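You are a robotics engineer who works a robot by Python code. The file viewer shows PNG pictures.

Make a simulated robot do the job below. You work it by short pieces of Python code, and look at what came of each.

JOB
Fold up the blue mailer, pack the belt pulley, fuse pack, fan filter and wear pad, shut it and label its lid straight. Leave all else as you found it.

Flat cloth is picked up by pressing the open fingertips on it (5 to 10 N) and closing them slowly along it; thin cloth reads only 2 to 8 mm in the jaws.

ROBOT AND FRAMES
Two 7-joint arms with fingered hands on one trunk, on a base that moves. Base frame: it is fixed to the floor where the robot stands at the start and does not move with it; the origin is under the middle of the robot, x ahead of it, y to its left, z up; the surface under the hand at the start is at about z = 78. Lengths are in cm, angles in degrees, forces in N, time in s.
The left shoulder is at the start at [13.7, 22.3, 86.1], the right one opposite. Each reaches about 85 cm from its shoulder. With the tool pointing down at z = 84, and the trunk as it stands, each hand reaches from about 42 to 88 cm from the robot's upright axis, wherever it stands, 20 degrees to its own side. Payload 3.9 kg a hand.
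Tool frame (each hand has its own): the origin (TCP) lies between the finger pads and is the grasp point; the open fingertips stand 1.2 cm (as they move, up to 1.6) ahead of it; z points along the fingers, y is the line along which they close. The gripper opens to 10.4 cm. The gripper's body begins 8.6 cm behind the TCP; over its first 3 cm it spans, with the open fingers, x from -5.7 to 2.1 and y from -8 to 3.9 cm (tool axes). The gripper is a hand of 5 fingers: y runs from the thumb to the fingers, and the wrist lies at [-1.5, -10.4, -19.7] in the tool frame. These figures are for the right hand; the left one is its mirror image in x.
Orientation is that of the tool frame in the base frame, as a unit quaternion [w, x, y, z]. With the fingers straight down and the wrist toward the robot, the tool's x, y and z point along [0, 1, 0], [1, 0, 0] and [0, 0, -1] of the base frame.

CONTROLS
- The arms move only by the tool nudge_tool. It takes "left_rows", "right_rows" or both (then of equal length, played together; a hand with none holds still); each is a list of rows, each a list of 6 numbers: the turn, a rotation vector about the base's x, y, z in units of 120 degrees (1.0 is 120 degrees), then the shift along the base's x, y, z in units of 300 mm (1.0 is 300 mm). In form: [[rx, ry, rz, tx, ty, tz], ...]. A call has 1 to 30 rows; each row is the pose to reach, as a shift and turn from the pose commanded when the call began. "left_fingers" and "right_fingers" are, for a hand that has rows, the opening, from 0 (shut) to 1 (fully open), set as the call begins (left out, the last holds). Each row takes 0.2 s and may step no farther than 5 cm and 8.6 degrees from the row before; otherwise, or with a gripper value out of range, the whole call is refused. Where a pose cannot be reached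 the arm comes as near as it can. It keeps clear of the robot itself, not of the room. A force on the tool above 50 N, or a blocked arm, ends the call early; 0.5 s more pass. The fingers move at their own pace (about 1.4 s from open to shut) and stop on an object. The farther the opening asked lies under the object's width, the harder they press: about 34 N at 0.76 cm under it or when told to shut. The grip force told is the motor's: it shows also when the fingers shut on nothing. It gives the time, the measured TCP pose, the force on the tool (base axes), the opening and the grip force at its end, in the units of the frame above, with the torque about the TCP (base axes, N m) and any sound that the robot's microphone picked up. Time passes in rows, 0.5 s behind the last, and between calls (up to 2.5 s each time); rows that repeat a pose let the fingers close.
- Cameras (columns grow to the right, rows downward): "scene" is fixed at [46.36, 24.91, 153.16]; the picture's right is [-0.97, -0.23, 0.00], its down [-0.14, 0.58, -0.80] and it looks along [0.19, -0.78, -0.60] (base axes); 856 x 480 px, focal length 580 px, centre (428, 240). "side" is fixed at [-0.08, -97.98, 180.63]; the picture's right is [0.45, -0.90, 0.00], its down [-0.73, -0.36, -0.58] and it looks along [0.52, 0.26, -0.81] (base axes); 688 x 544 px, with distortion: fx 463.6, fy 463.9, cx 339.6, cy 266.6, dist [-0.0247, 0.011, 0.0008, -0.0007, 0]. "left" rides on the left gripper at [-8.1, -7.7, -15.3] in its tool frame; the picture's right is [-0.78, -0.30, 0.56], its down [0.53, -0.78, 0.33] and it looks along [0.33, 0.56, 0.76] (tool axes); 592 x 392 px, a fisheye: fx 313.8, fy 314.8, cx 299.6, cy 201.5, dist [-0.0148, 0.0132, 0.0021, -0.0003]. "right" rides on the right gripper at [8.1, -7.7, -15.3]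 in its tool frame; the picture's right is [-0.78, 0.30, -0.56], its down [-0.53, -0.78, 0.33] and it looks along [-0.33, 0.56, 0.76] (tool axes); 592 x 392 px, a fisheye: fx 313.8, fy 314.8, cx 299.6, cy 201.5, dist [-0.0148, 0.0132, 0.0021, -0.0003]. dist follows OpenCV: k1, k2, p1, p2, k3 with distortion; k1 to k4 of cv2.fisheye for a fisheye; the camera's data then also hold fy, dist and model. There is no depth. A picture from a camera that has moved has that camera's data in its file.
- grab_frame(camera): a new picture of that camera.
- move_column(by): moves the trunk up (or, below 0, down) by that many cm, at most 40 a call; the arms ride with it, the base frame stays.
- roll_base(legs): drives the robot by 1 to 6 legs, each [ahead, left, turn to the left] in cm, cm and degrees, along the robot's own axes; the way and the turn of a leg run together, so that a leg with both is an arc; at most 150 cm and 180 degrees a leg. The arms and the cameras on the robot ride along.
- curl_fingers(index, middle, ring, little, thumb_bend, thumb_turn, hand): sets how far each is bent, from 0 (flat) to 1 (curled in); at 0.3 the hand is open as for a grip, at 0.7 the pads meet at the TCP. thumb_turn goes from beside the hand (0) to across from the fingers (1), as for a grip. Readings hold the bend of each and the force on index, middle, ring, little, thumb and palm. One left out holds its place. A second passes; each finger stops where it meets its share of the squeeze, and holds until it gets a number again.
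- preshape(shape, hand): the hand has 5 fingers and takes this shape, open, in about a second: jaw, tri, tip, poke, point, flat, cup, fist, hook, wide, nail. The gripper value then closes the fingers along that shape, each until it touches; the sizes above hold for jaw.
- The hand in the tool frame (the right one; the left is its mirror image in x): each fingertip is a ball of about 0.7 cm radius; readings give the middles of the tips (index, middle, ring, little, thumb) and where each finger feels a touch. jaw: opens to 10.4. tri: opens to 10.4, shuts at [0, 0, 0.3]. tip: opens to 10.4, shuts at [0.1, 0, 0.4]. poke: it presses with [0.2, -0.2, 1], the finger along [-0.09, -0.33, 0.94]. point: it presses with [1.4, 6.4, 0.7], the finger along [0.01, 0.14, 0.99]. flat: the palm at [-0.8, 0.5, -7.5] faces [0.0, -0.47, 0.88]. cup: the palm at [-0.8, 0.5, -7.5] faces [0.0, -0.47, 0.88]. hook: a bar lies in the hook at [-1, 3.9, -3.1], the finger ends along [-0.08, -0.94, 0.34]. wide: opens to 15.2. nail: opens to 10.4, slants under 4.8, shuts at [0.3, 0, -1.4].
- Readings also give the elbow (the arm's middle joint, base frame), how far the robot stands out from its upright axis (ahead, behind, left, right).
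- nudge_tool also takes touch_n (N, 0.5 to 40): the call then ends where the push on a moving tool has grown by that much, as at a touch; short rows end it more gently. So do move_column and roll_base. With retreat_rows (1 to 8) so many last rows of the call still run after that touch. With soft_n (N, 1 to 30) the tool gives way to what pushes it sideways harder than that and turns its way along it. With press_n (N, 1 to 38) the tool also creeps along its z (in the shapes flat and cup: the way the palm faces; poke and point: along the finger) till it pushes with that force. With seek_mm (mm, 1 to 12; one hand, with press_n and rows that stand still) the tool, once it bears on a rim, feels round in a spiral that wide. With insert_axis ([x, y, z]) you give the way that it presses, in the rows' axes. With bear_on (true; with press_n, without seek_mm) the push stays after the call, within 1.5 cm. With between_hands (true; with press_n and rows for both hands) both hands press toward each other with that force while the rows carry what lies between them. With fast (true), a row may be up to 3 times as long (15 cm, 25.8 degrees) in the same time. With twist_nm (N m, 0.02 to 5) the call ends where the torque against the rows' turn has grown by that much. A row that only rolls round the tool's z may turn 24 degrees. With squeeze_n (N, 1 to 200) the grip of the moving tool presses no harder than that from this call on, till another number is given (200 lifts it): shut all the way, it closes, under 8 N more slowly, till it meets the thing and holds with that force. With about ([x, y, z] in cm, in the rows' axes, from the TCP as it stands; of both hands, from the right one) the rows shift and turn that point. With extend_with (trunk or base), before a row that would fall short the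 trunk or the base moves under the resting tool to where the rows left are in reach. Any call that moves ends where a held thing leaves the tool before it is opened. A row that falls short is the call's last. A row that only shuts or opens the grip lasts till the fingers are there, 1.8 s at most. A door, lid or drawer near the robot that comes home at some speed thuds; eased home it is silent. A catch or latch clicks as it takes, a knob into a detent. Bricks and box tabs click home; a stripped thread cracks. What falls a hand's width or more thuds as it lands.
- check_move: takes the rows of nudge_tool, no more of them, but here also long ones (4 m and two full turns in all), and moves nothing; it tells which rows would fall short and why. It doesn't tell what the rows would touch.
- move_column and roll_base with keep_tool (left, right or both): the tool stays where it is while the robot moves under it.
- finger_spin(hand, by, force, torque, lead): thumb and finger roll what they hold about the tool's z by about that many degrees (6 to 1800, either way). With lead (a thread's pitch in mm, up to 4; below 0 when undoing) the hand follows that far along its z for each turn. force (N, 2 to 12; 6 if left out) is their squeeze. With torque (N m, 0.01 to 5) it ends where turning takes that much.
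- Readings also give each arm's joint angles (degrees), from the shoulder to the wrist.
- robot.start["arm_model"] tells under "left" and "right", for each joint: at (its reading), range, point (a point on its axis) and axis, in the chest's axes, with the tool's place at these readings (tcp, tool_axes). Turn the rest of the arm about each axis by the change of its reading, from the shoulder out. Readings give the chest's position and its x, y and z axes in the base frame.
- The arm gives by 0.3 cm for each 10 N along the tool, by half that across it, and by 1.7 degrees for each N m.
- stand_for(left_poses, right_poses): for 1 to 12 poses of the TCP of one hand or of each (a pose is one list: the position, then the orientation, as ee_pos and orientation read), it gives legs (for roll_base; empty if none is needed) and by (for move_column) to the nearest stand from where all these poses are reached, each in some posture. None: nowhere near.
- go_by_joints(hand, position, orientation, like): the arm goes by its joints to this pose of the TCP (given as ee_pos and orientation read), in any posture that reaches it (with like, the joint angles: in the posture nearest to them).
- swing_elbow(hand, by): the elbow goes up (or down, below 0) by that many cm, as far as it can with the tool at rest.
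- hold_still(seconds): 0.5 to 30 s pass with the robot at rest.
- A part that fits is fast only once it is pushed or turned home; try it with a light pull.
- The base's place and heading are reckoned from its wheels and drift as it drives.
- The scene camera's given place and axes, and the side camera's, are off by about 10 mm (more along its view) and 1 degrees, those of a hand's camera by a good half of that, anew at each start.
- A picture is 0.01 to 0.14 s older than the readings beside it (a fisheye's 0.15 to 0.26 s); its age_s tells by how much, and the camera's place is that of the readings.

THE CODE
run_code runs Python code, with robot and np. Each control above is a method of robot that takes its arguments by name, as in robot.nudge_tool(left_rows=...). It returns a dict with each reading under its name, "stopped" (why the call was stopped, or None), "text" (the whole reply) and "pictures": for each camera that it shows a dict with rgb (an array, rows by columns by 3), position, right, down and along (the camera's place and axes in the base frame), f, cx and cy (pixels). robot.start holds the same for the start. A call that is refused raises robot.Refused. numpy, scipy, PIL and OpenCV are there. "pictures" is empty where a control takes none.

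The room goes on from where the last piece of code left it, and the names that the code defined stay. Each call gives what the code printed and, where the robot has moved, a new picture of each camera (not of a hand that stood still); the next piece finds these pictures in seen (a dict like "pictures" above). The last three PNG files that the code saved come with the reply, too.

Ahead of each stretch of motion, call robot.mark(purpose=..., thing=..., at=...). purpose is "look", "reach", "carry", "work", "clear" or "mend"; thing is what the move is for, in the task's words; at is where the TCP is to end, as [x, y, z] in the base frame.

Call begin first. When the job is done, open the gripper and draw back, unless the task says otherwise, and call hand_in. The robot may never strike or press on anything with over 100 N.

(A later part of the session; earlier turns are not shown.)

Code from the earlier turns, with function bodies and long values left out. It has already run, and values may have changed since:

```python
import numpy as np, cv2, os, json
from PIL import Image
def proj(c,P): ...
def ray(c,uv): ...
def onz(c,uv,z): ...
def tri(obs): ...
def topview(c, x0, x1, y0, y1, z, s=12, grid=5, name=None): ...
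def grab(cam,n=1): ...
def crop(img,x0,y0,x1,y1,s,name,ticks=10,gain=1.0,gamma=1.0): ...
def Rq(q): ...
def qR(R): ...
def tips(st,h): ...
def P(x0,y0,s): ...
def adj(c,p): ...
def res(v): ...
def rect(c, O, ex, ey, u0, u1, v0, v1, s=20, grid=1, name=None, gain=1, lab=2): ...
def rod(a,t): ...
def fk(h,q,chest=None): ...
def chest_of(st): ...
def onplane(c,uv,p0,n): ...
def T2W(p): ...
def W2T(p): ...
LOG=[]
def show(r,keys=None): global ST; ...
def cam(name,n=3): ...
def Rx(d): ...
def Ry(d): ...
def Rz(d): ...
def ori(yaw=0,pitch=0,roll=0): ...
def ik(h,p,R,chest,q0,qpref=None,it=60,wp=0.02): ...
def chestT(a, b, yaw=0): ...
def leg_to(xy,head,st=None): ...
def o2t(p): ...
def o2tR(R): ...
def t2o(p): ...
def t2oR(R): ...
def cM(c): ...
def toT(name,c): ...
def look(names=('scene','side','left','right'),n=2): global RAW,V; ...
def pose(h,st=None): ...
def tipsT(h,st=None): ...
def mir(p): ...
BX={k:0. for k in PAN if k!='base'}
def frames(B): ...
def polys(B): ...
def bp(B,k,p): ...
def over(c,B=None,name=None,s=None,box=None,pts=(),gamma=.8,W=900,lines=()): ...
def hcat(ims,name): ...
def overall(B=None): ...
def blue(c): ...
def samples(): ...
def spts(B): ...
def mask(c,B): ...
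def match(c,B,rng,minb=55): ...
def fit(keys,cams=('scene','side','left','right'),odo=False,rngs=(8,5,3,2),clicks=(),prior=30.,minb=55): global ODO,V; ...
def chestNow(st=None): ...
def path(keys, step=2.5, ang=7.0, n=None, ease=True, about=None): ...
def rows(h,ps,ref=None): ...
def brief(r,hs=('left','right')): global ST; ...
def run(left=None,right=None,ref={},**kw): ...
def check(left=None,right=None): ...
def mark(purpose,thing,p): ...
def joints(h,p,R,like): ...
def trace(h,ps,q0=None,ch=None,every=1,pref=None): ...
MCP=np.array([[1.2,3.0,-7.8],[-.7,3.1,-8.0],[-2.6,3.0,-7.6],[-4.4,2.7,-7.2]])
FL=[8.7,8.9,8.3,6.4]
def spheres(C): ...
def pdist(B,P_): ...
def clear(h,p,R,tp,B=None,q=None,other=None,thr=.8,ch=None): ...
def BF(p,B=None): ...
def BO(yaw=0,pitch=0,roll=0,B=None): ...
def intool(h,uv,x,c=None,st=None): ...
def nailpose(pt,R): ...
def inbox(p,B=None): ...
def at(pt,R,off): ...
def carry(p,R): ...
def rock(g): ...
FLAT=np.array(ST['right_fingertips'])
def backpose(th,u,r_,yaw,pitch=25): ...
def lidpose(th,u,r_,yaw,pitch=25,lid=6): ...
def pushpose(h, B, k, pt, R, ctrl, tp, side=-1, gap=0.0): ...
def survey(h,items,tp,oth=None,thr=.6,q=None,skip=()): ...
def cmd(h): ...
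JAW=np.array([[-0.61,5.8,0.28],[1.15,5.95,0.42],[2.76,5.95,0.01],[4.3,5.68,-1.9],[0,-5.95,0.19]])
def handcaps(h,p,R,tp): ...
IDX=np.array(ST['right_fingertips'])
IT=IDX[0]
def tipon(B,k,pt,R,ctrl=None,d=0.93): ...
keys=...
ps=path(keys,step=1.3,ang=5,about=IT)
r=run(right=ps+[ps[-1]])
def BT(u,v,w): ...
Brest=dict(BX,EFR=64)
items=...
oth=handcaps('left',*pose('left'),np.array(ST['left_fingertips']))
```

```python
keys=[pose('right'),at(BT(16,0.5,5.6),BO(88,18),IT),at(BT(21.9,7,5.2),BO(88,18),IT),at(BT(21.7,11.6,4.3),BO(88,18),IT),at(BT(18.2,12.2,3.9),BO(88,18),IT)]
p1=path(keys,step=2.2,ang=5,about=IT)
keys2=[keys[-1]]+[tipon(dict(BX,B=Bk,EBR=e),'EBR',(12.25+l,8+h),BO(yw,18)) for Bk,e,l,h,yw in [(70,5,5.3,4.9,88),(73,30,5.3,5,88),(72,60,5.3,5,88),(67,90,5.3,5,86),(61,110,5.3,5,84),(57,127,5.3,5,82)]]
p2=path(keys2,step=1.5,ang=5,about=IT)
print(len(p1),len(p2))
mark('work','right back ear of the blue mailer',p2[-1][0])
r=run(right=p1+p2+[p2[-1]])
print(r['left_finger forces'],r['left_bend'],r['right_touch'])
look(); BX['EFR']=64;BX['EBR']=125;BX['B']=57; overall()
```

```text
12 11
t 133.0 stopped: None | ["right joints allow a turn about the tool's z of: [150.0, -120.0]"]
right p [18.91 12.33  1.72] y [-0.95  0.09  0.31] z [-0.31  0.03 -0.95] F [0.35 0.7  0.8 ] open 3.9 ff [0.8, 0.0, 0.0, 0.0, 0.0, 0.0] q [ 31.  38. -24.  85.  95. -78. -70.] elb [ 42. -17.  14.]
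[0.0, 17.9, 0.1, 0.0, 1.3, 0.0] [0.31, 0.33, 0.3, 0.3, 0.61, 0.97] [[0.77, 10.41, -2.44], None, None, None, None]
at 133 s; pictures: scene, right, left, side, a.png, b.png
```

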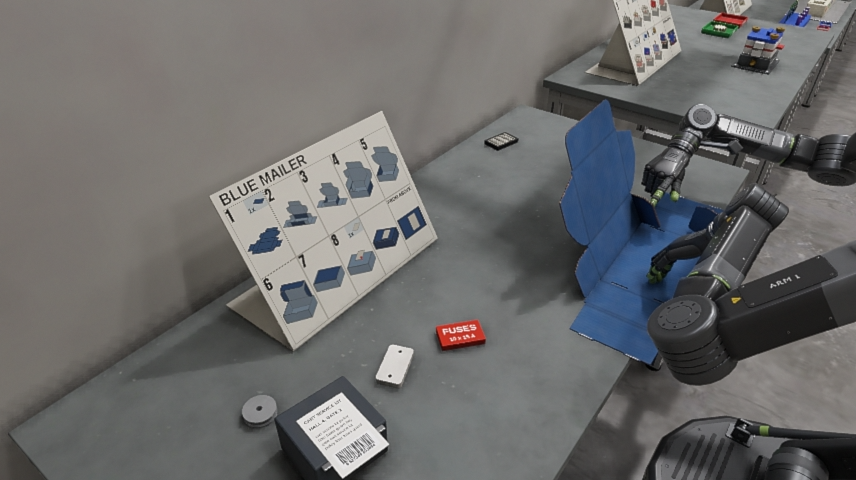

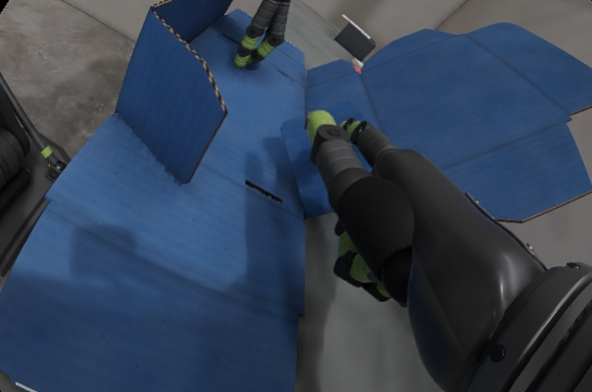

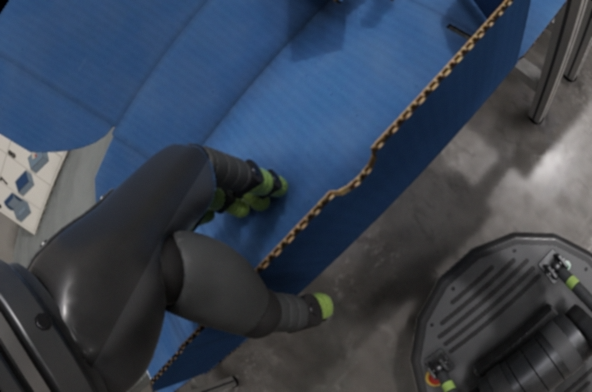

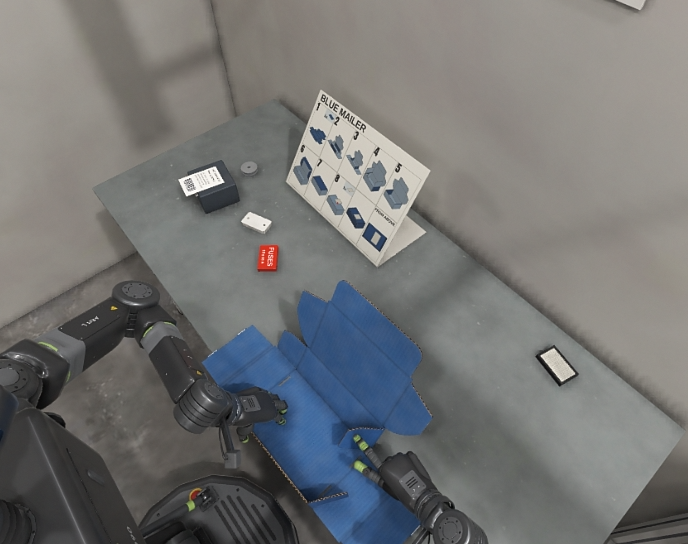

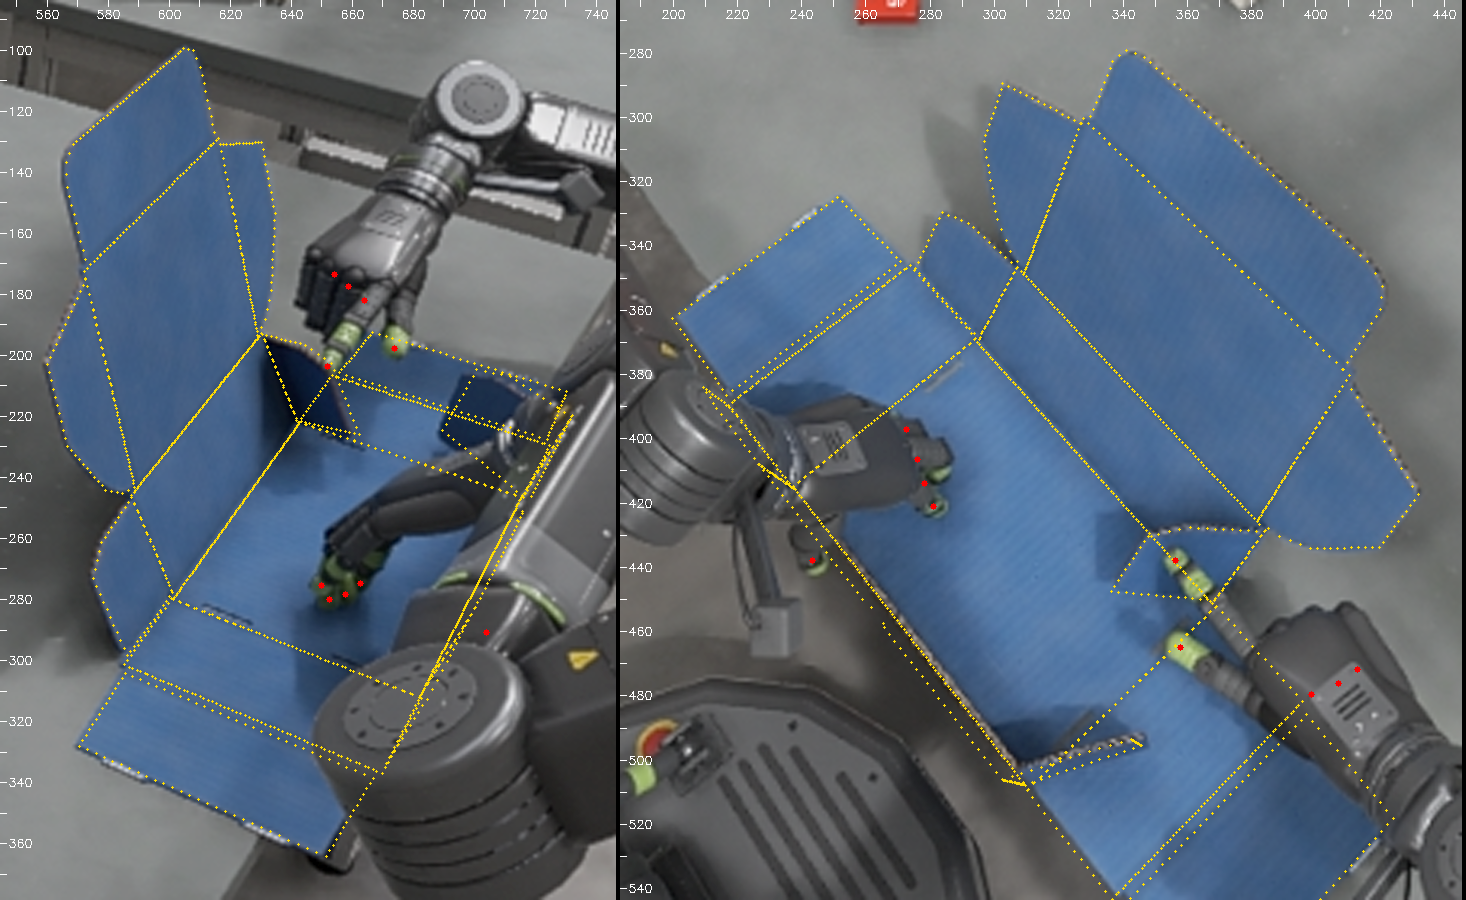

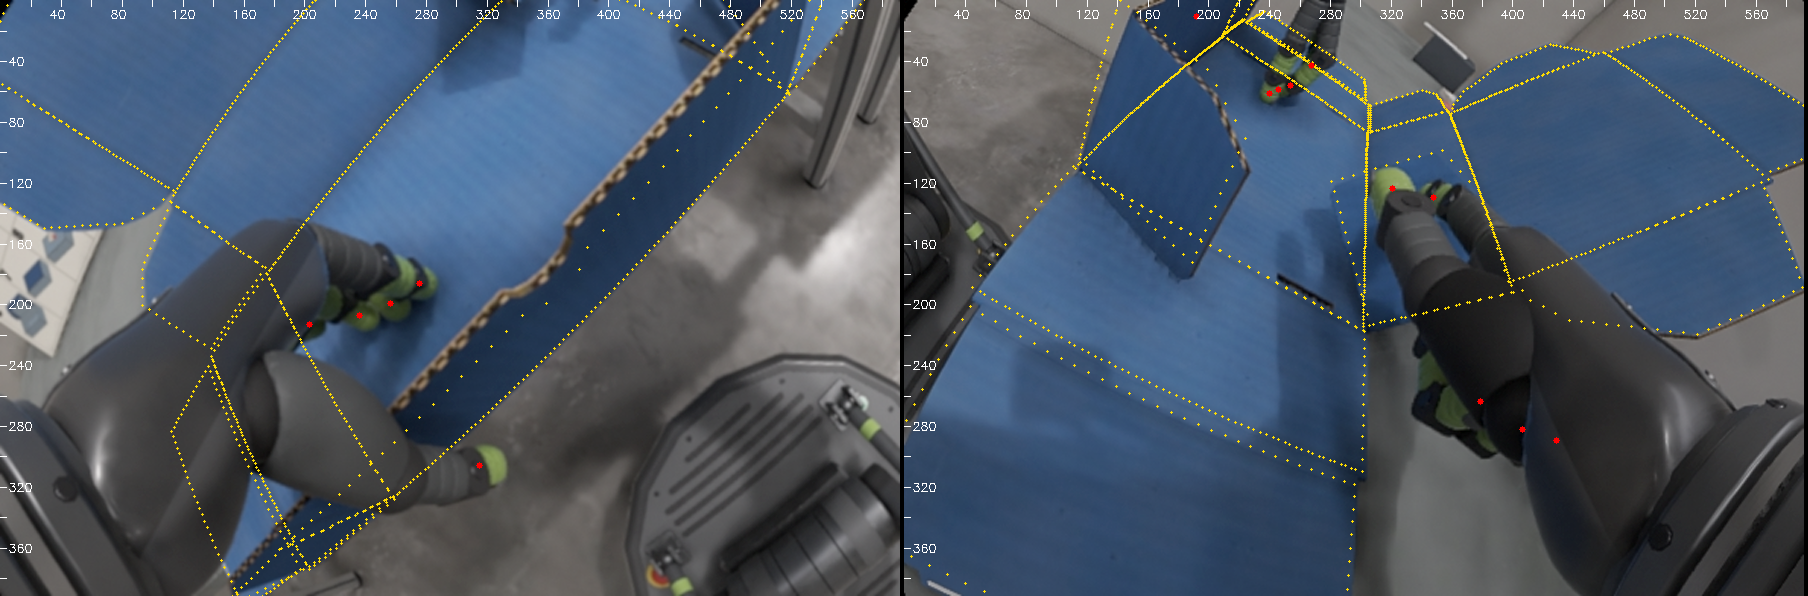

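```python
BX['F']=87;BX['EFR']=68
fit(['a','b','yaw','F','B','LID'],rngs=(4,3,2))
sh=[(l.get('time_s'),l.get('right_shape')) for l in LOG]
print([x for i,x in enumerate(sh) if i==0 or x[1]!=sh[i-1][1]])
print(IDX,JAW,MCP,FL)
B0=dict(BX,EBR=66,B=56)
items=[('r1',at(BT(14,6.6,7.0),BO(82,19),IT),dict(B0,EBR=85)),('r2',at(BT(19,6,7.2),BO(78,22),IT),B0),('r3',at(BT(24.5,-3,7),BO(55,32),IT),B0),('r4',at(BT(26.8,-10,2.5),BO(30,44),IT),B0),('r5',at(BT(26.9,-9.6,-0.9),BO(22,48),IT),B0),('r6',at(BT(26.5,-6.9,-1.0),BO(22,48),IT),B0)]
for th,v,yw,pt,e in [(8,-6.2,22,48,66),(20,-5.2,26,45,66),(35,-4.2,40,40,66),(52,-3.2,60,36,66),(70,-2.4,78,36,76),(87,-2.1,88,40,88)]:
    B_=dict(B0,SR=th,TR=2,IR=2,EBR=e,EFR=e);items.append((th,tipon(B_,'IR',(26.8,v),BO(yw,pt)),B_))
survey('right',items,IDX,oth,thr=.8)
for lab,(p,R),B_ in items: print(lab,(p+R@IT).round(1))
```

```text
{'a': (0.84, 0.0), 'b': (4.94, 0.0), 'yaw': (1.86, 0.1), 'F': (90.47, 0.4), 'B': (57.3, 0.4), 'LID': (10.38, 0.6)} ODO [-0.5  0.   0. ] {'scene': 141, 'side': 227, 'left': 91, 'right': 139} med 0.35
[(3.6, 'jaw'), (35.7, 'nail'), (63.3, 'flat'), (111.6, 'fingers')]
[[ 1.2   9.6  -2.44]
 [-0.93 -0.71 -5.74]
 [-2.54 -1.04 -6.27]
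 [-3.82 -0.99 -6.74]
 [ 3.99  5.49 -4.71]] [[-0.61  5.8   0.28]
 [ 1.15  5.95  0.42]
 [ 2.76  5.95  0.01]
 [ 4.3   5.68 -1.9 ]
 [ 0.   -5.95  0.19]] [[ 1.2  3.  -7.8]
 [-0.7  3.1 -8. ]
 [-2.6  3.  -7.6]
 [-4.4  2.7 -7.2]] [8.7, 8.9, 8.3, 6.4]
r1 [ 31.  41. -23.  80. 100. -80. -76.] 0.0 elb [ 43. -18.  15.] wr [39. 12. 17.] {'f0/EBR': 0.6}
r2 [ 27.  45. -18.  78. 106. -80. -81.] 0.0 elb [ 45. -20.  16.] wr [45. 10. 16.] {}
r3 [-21.  46.  15. 101. 117. -60. -84.] 0.0 elb [ 46. -39.  15.] wr [49. -9. 11.] {}
r4 [ -36.   12.   31.  103.  118.  -59. -103.] 0.0 elb [ 30. -50.  11.] wr [ 44. -25.   1.] {}
r5 [ -30.    1.   35.   96.  117.  -62. -111.] 0.0 elb [ 24. -48.   8.] wr [ 41. -27.  -4.] {}
r6 [ -26.    1.   34.   95.  113.  -61. -109.] 0.0 elb [ 23. -46.   7.] wr [ 41. -24.  -4.] {'f0/IR': 0.4, 'f0/table': 0.3}
8 [ -27.    1.   35.  100.  111.  -59. -103.] 0.0 elb [ 24. -46.   8.] wr [ 41. -23.  -2.] {'f0/IR': 0.2}
20 [-28.   5.  34. 107. 106. -58. -93.] 0.0 elb [ 26. -47.   8.] wr [ 42. -21.   3.] {'f0/IR': 0.2}
35 [-24.  18.  31. 110. 103. -65. -81.] 0.0 elb [ 33. -44.   9.] wr [ 45. -16.   8.] {'f0/IR': 0.2}
52 [-12.  33.  23. 105. 106. -76. -76.] 0.0 elb [ 41. -37.  10.] wr [47. -8. 13.] {'f0/IR': 0.2}
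70 [  5.  40.   6.  96. 112. -84. -78.] 0.0 elb [ 43. -29.  12.] wr [45.  1. 16.] {'f0/IR': 0.2}
87 [ 15.  38.  -6.  90. 115. -88. -80.] 0.0 elb [ 42. -24.  12.] wr [41.  6. 15.] {'f0/IR': 0.2}
r1 [14.6 12.   7. ]
r2 [19.6 11.6  7.2]
r3 [25.4  2.7  7. ]
r4 [28.  -4.2  2.5]
r5 [28.  -3.8 -0.9]
r6 [27.6 -1.1 -1. ]
8 [27.8 -0.4  1.6]
20 [27.2  0.6  4.6]
35 [25.5  1.5  7.9]
52 [22.7  2.5 11.1]
70 [18.8  3.1 13.4]
87 [14.7  3.3 14.4]
at 133 s; pictures: none, as the robot has not moved
```

```python
keys=[pose('right'),at(BT(14,6.6,7.0),BO(82,19),IT),at(BT(19,6,7.2),BO(76,22),IT),at(BT(24.3,-3,6.8),BO(54,33),IT),at(BT(26.8,-9.8,2.2),BO(32,44),IT),at(BT(27,-9.7,-1.2),BO(26,47),IT),at(BT(26.5,-6.9,-1.45),BO(26,47),IT)]
ps=path(keys,step=2.6,ang=6.5,about=IT);print(len(ps))
t=robot.check_move(right_rows=rows('right',ps))['text'];print(t[:400])
if 'short' not in t.split('\n')[0] or 'no row' in t.lower():
    mark('reach','right side wall of the blue mailer',ps[-1][0])
    r=run(right=ps+[ps[-1]])
    print(r['left_finger forces'],r['left_bend'],r['right_touch'],tipsT('right')[0])
    look(); BX['EBR']=66; overall()
```

```text
15
every row is in reach
right fingertips at the last pose, as now bent (base frame): [[4.2, -100.3, 76.8], [-4.9, -103.2, 71.5], [-5.5, -104.7, 71.7], [-5.7, -106.2, 71.9], [-0.3, -97.7, 75.4]]
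t 136.5 stopped: None | ["right joints allow a turn about the tool's z of: [120.0, -300.0]"]
right p [ 30.83  -4.89 -10.14] y [-0.32  0.61  0.73] z [-0.34  0.64 -0.68] F [ 0.12  0.49 -0.4 ] open 3.9 ff [0.0, 0.1, 0.0, 0.0, 0.1, 0.0] q [ -31.   13.   24.   93.  125.  -53. -114.] elb [ 30. -47.   9.]
Traceback (most recent call last):
  File "code65", line 7, in <module>
    print(r['left_finger forces'],r['left_bend'],r['right_touch'],tipsT('right')[0])
                                                 ~^^^^^^^^^^^^^^^
KeyError: 'right_touch'
at 136 s; pictures: scene, right, side
```

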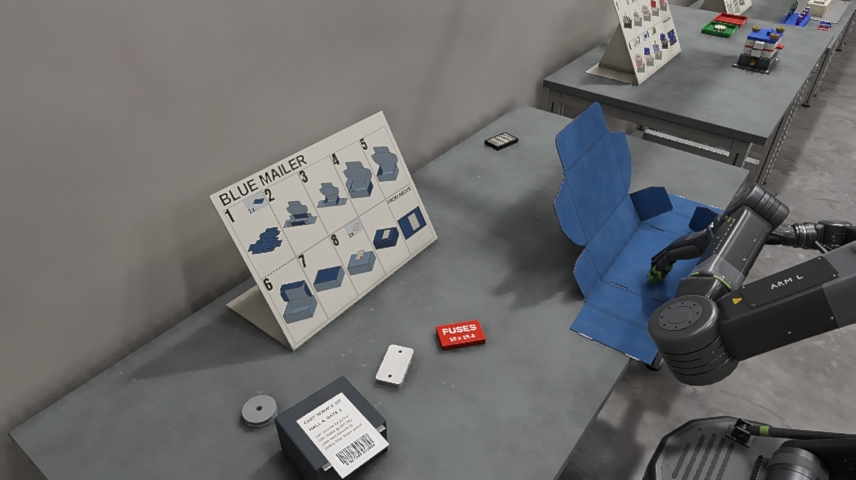

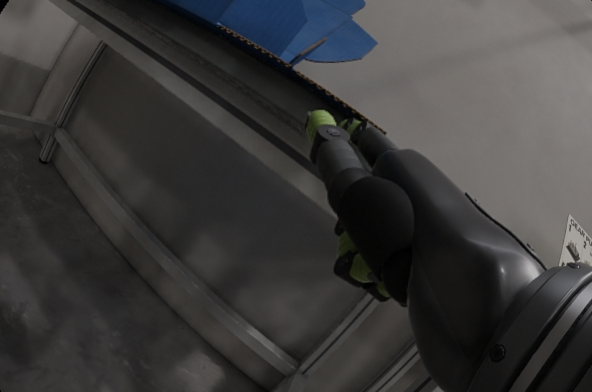

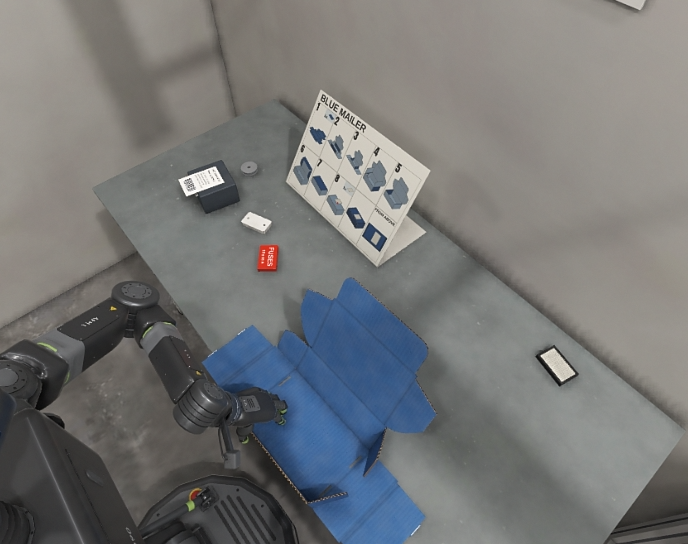

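```python
look(); BX['EBR']=66;BX['B']=53
fit(['a','b','yaw','B','LID'],cams=('scene','side','left'),rngs=(5,3,2))
print(tipsT('right')[0],inbox(tipsT('right')[0]), ST['left_finger forces'])
overall()
im=Image.fromarray(np.clip((RAW['right']['rgb'][40:200,240:440]/255.)**.6*255,0,255).astype(np.uint8)).resize((1000,800),Image.BICUBIC);im.save('c.png')
```

```text
{'a': (0.8, 0.0), 'b': (5.02, 0.0), 'yaw': (1.88, 0.1), 'B': (53.98, 0.5), 'LID': (9.57, 0.6)} ODO [-0.5  0.   0. ] {'scene': 144, 'side': 247, 'left': 93} med 0.43
[27.56 -1.26 -1.4 ] [26.54 -7.15 -1.4 ] [0.1, 17.3, 0.0, 0.1, 1.1, 0.0]
at 136 s; pictures: a.png, b.png, c.png
```

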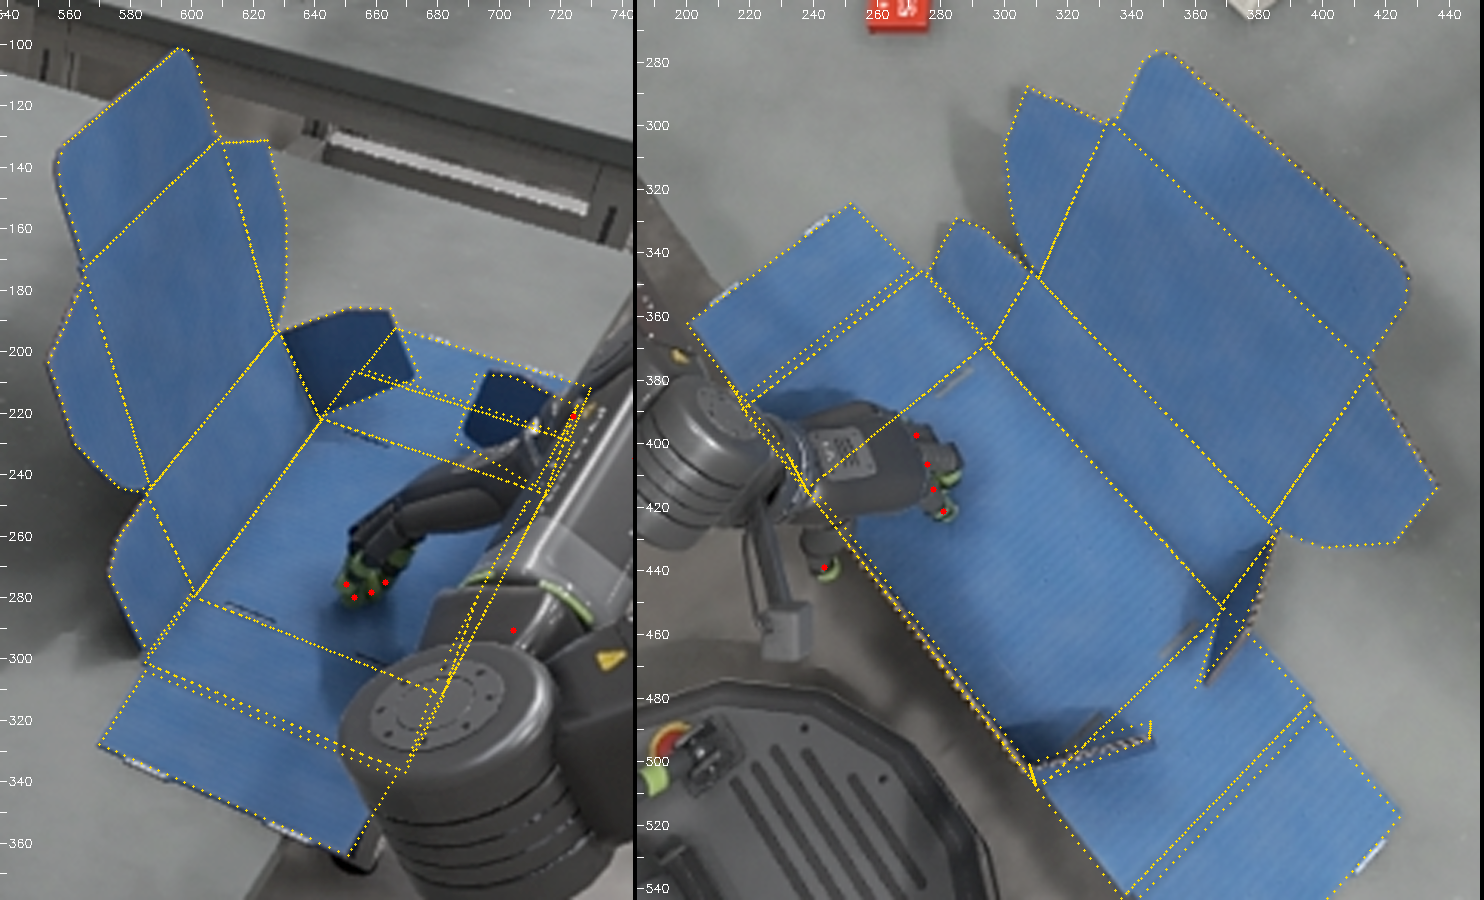

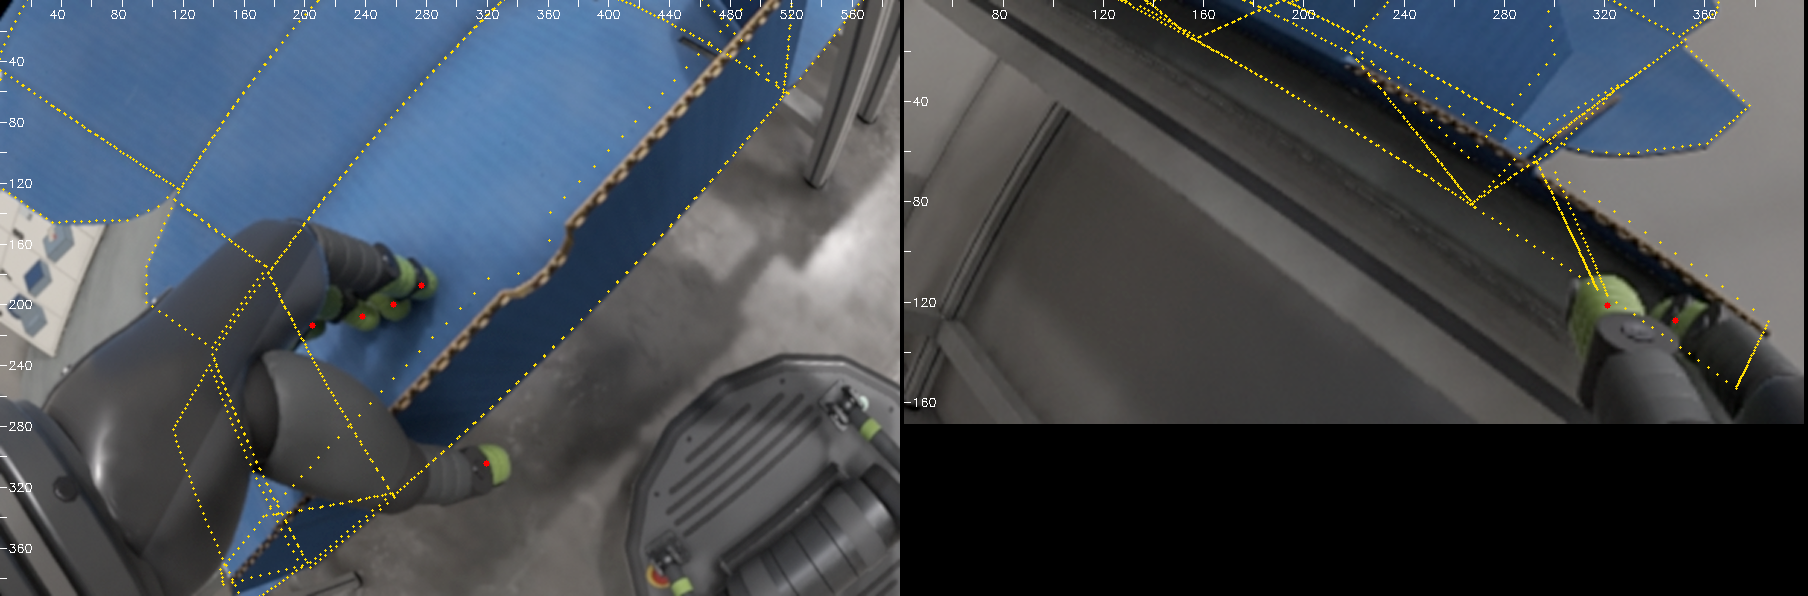

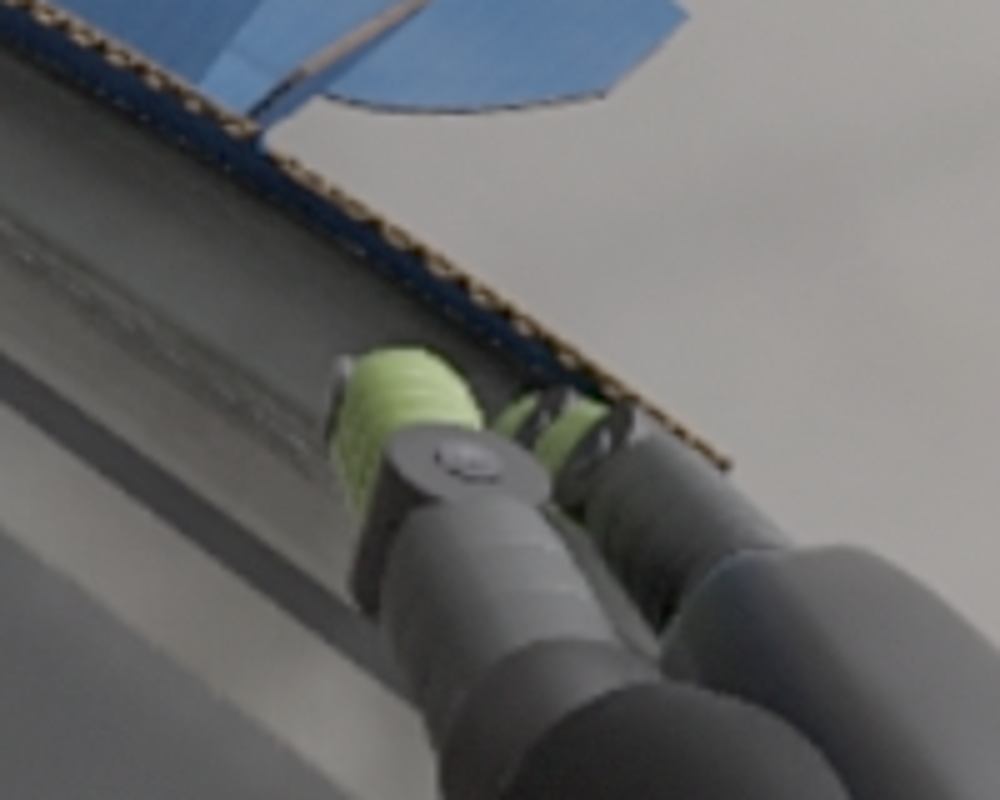

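```python
BX['F']=87;BX['EFR']=63;BX['EBR']=62
B0=dict(BX)
keys=[pose('right'),at([27.5,-0.98,-0.75],BO(26,47),IT),at([27.5,-0.85,0.1],BO(26,47),IT)]
for th,v,yw,pt in [(9,-6.1,26,47),(20,-5.2,29,45),(35,-4.2,42,40),(52,-3.2,60,37),(70,-2.4,78,37),(86,-2.1,88,40)]:
    keys.append(tipon(dict(B0,SR=th,TR=2,IR=2),'IR',(26.7,v),BO(yw,pt)))
pa=path(keys[:4],step=.8,ang=5,about=IT,ease=False);pb=path(keys[3:],step=1.6,ang=5,about=IT)
print(len(pa),len(pb))
mark('work','right side wall of the blue mailer',pb[-1][0])
r=run(right=pa+pb+[pb[-1]])
print(r['left_finger forces'],r['left_bend'],r.get('right_touch'),inbox(tipsT('right')[0]))
look(); BX.update(SR=86,TR=2,IR=2,EFR=88,EBR=88); overall()
```

```text
5 16
t 141.0 stopped: None | ["right joints allow a turn about the tool's z of: [70.0, -110.0]"]
right p [20.68  4.74  6.24] y [-0.77 -0.    0.64] z [-0.64  0.01 -0.77] F [-0.6   0.39  0.3 ] open 3.9 ff [0.0, 0.0, 0.0, 0.1, 0.0, 0.1] q [ 16.  44. -12.  91. 121. -82. -84.] elb [ 44. -24.  13.]
[0.0, 17.4, 0.1, 0.0, 0.9, 0.1] [0.31, 0.31, 0.3, 0.3, 0.61, 0.95] None [14.07 -2.   14.35]
at 141 s; pictures: scene, right, side, a.png, b.png
```

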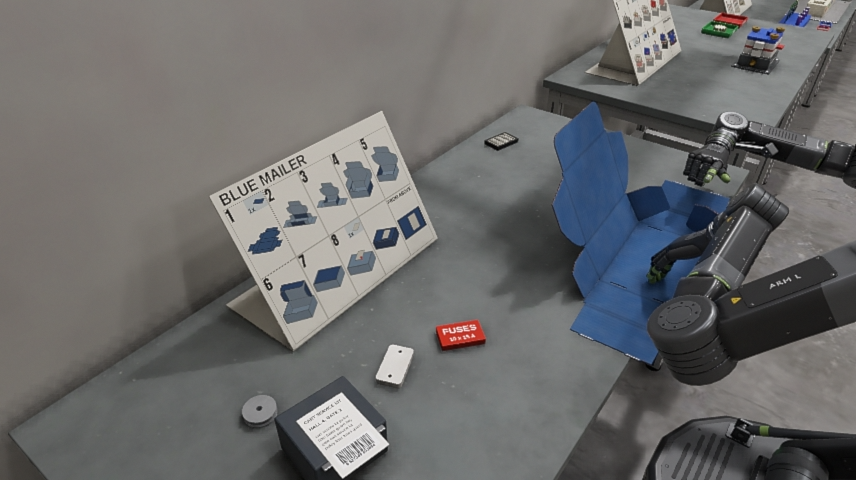

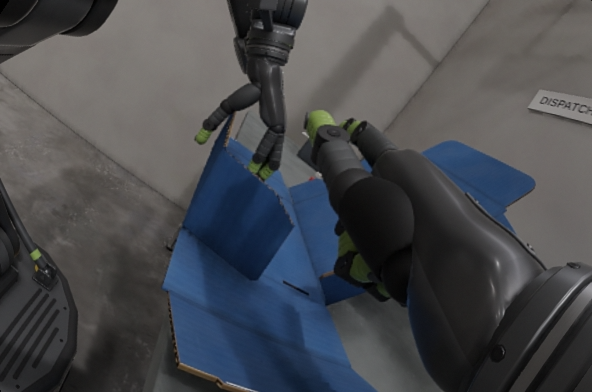

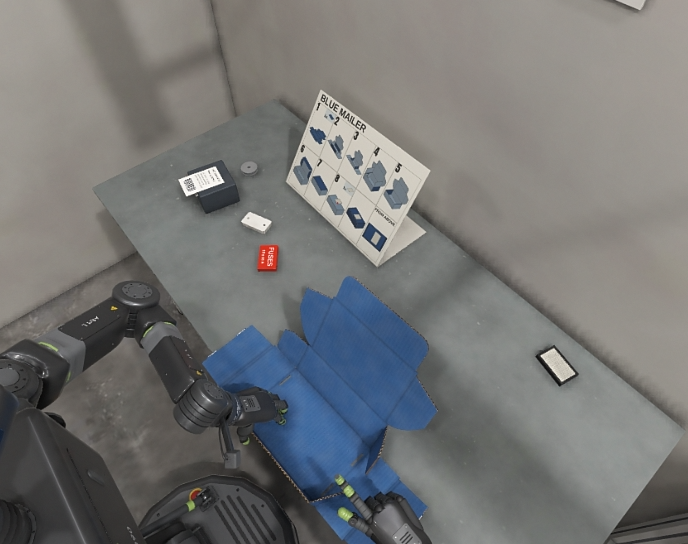

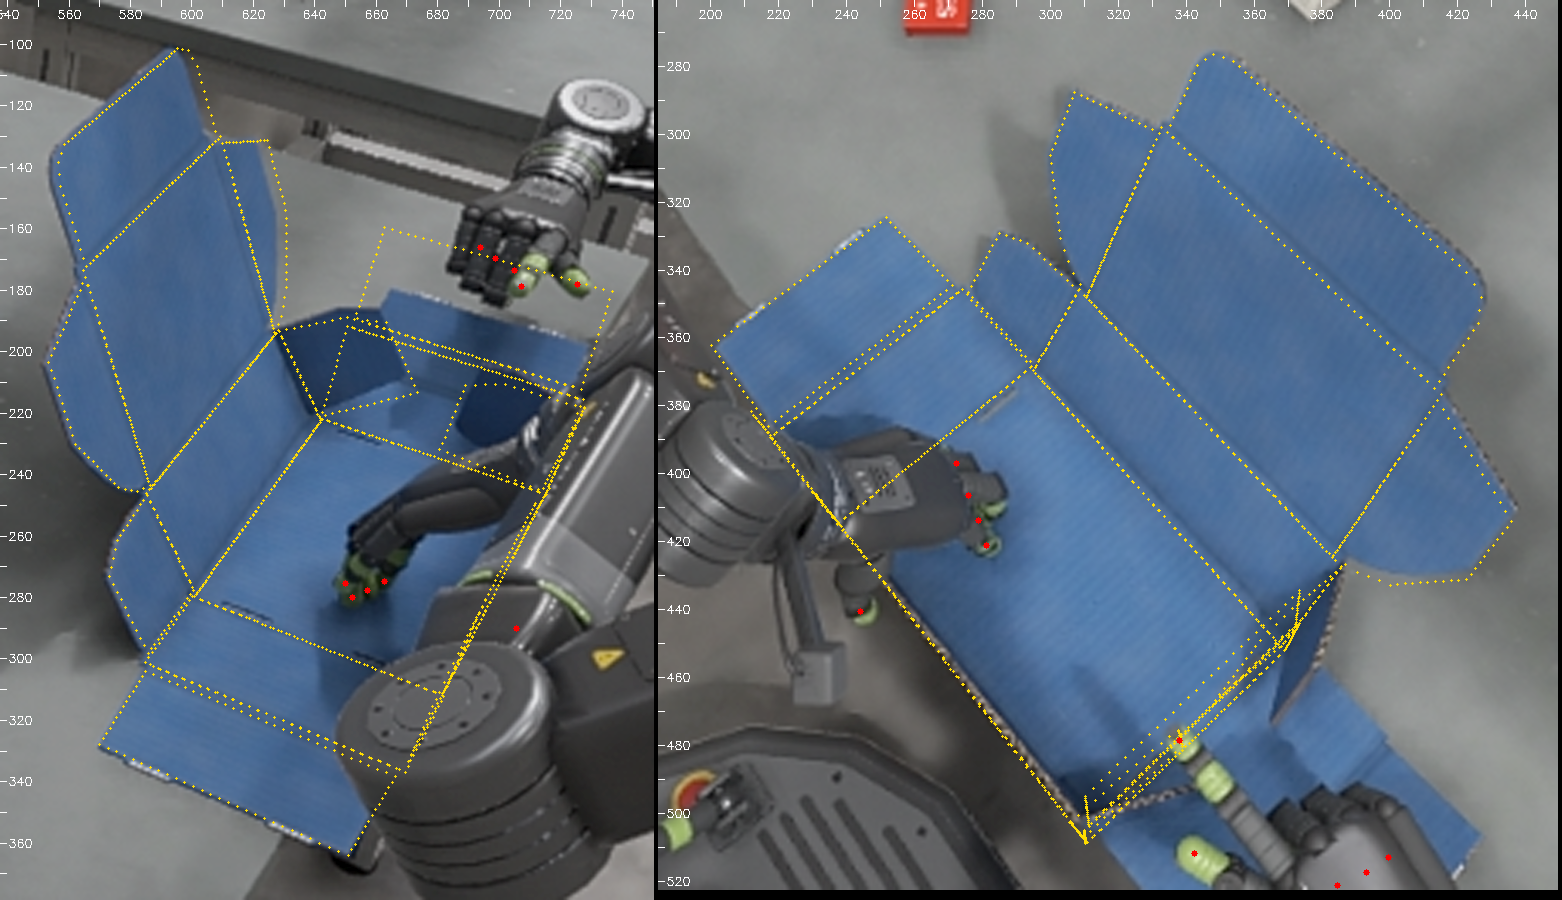

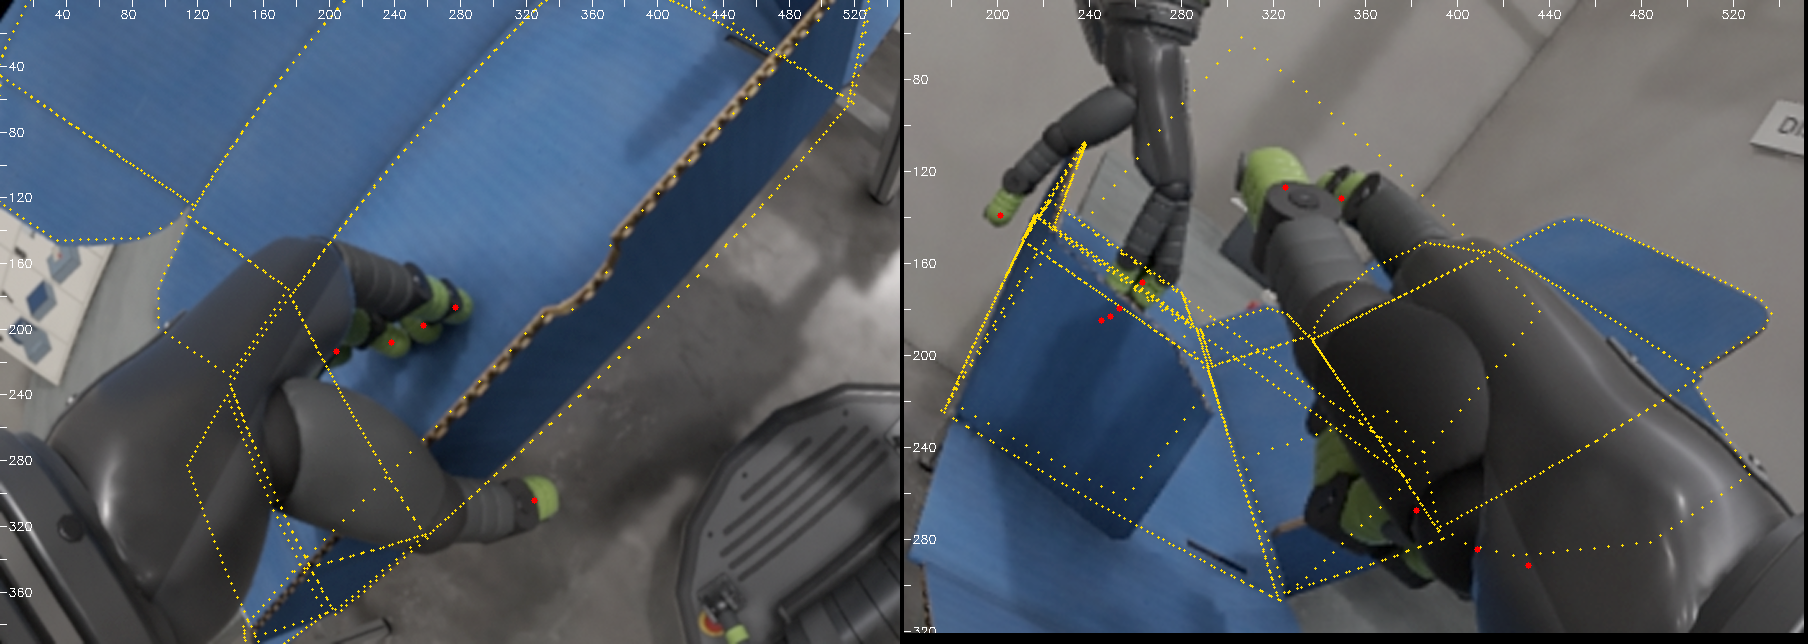

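```python
BX.update(SR=10,TR=10,IR=10,EFR=72,EBR=62,b=5.3,yaw=3)
fit(['a','b','yaw','B','LID','F'],cams=('scene','side','left'),rngs=(5,3,2))
fit(['SR','TR','IR'],cams=('scene','side','right'),rngs=(10,8,5,3,2))
hcat([over(V['right']),over(V['scene'])],'a.png')
crop_=RAW['right']['rgb'][200:392,130:400];Image.fromarray(crop_.astype(np.uint8)).resize((1350,960),Image.BICUBIC).save('c.png')
```

```text
{'a': (0.77, 0.0), 'b': (5.38, 0.0), 'yaw': (2.74, 0.1), 'B': (54.19, 0.5), 'LID': (9.33, 0.7), 'F': (87.84, 0.4)} ODO [-0.5  0.   0. ] {'scene': 132, 'side': 275, 'left': 84} med 0.43
{'SR': (2.98, 0.7), 'TR': (22.8, 10.7), 'IR': (-2.04, 10.7)} ODO [-0.5  0.   0. ] {'scene': 149, 'side': 276, 'right': 206} med 0.46
at 141 s; pictures: a.png, c.png
```

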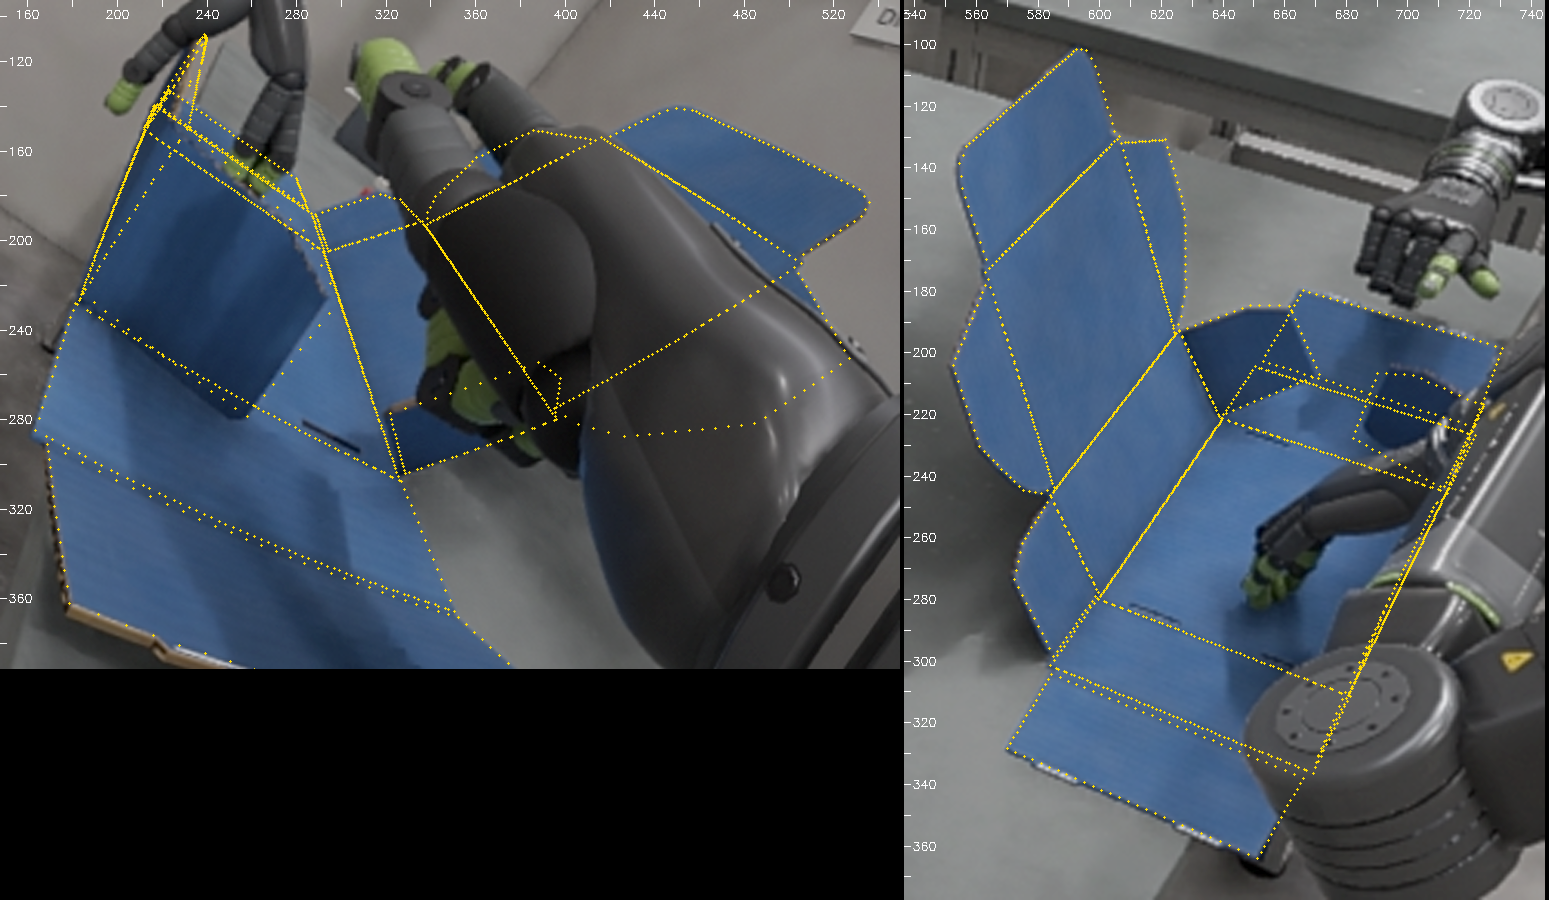

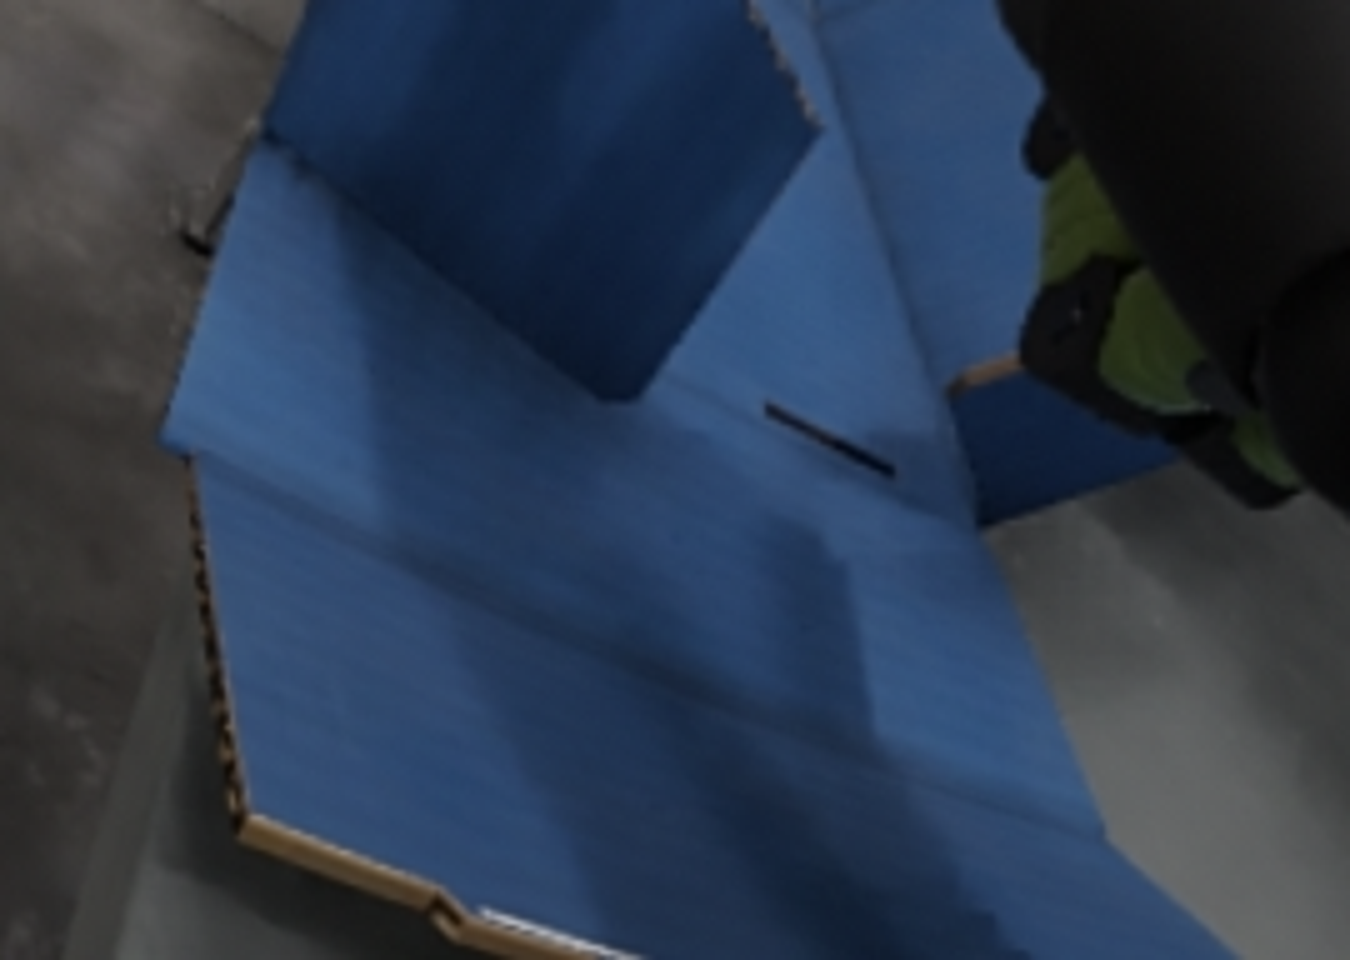

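```python
BX.update(TR=11,IR=10.5)
fit(['EFR','F','SR','TR'],cams=('scene','side','right','left'),rngs=(3,2),clicks=[('right','EFR',(19.8,-8.35),(254,280.6)),('right','EFR',(19.8,-14.1),(294,225.6))])
hcat([over(V['right']),over(V['side'])],'a.png')
print(FLAT)
for k,p in [('SR',(20.4,0)),('IR',(21.1,0)),('IR',(28.7,0)),('EFR',(19.8,-8.35))]: print(k,p,inbox(bp(BX,k,p)).round(2))
```

```text
{'EFR': (69.2, 0.7), 'F': (87.73, 0.3), 'SR': (3.7, 0.6), 'TR': (10.03, 1.2)} ODO [-0.5  0.   0. ] {'scene': 151, 'side': 276, 'right': 206, 'left': 85} med 0.45
[[ 1.2   9.6  -2.44]
 [-1.19 10.58 -2.  ]
 [-3.31  9.83 -2.41]
 [-5.55  7.54 -3.63]
 [ 4.15  5.72 -4.71]]
SR (20.4, 0) [20.38  0.    0.66]
IR (21.1, 0) [21.06  0.    0.82]
IR (28.7, 0) [27.99 -0.    3.94]
EFR (19.8, -8.35) [14.93 -0.96  0.78]
at 141 s; pictures: a.png
```

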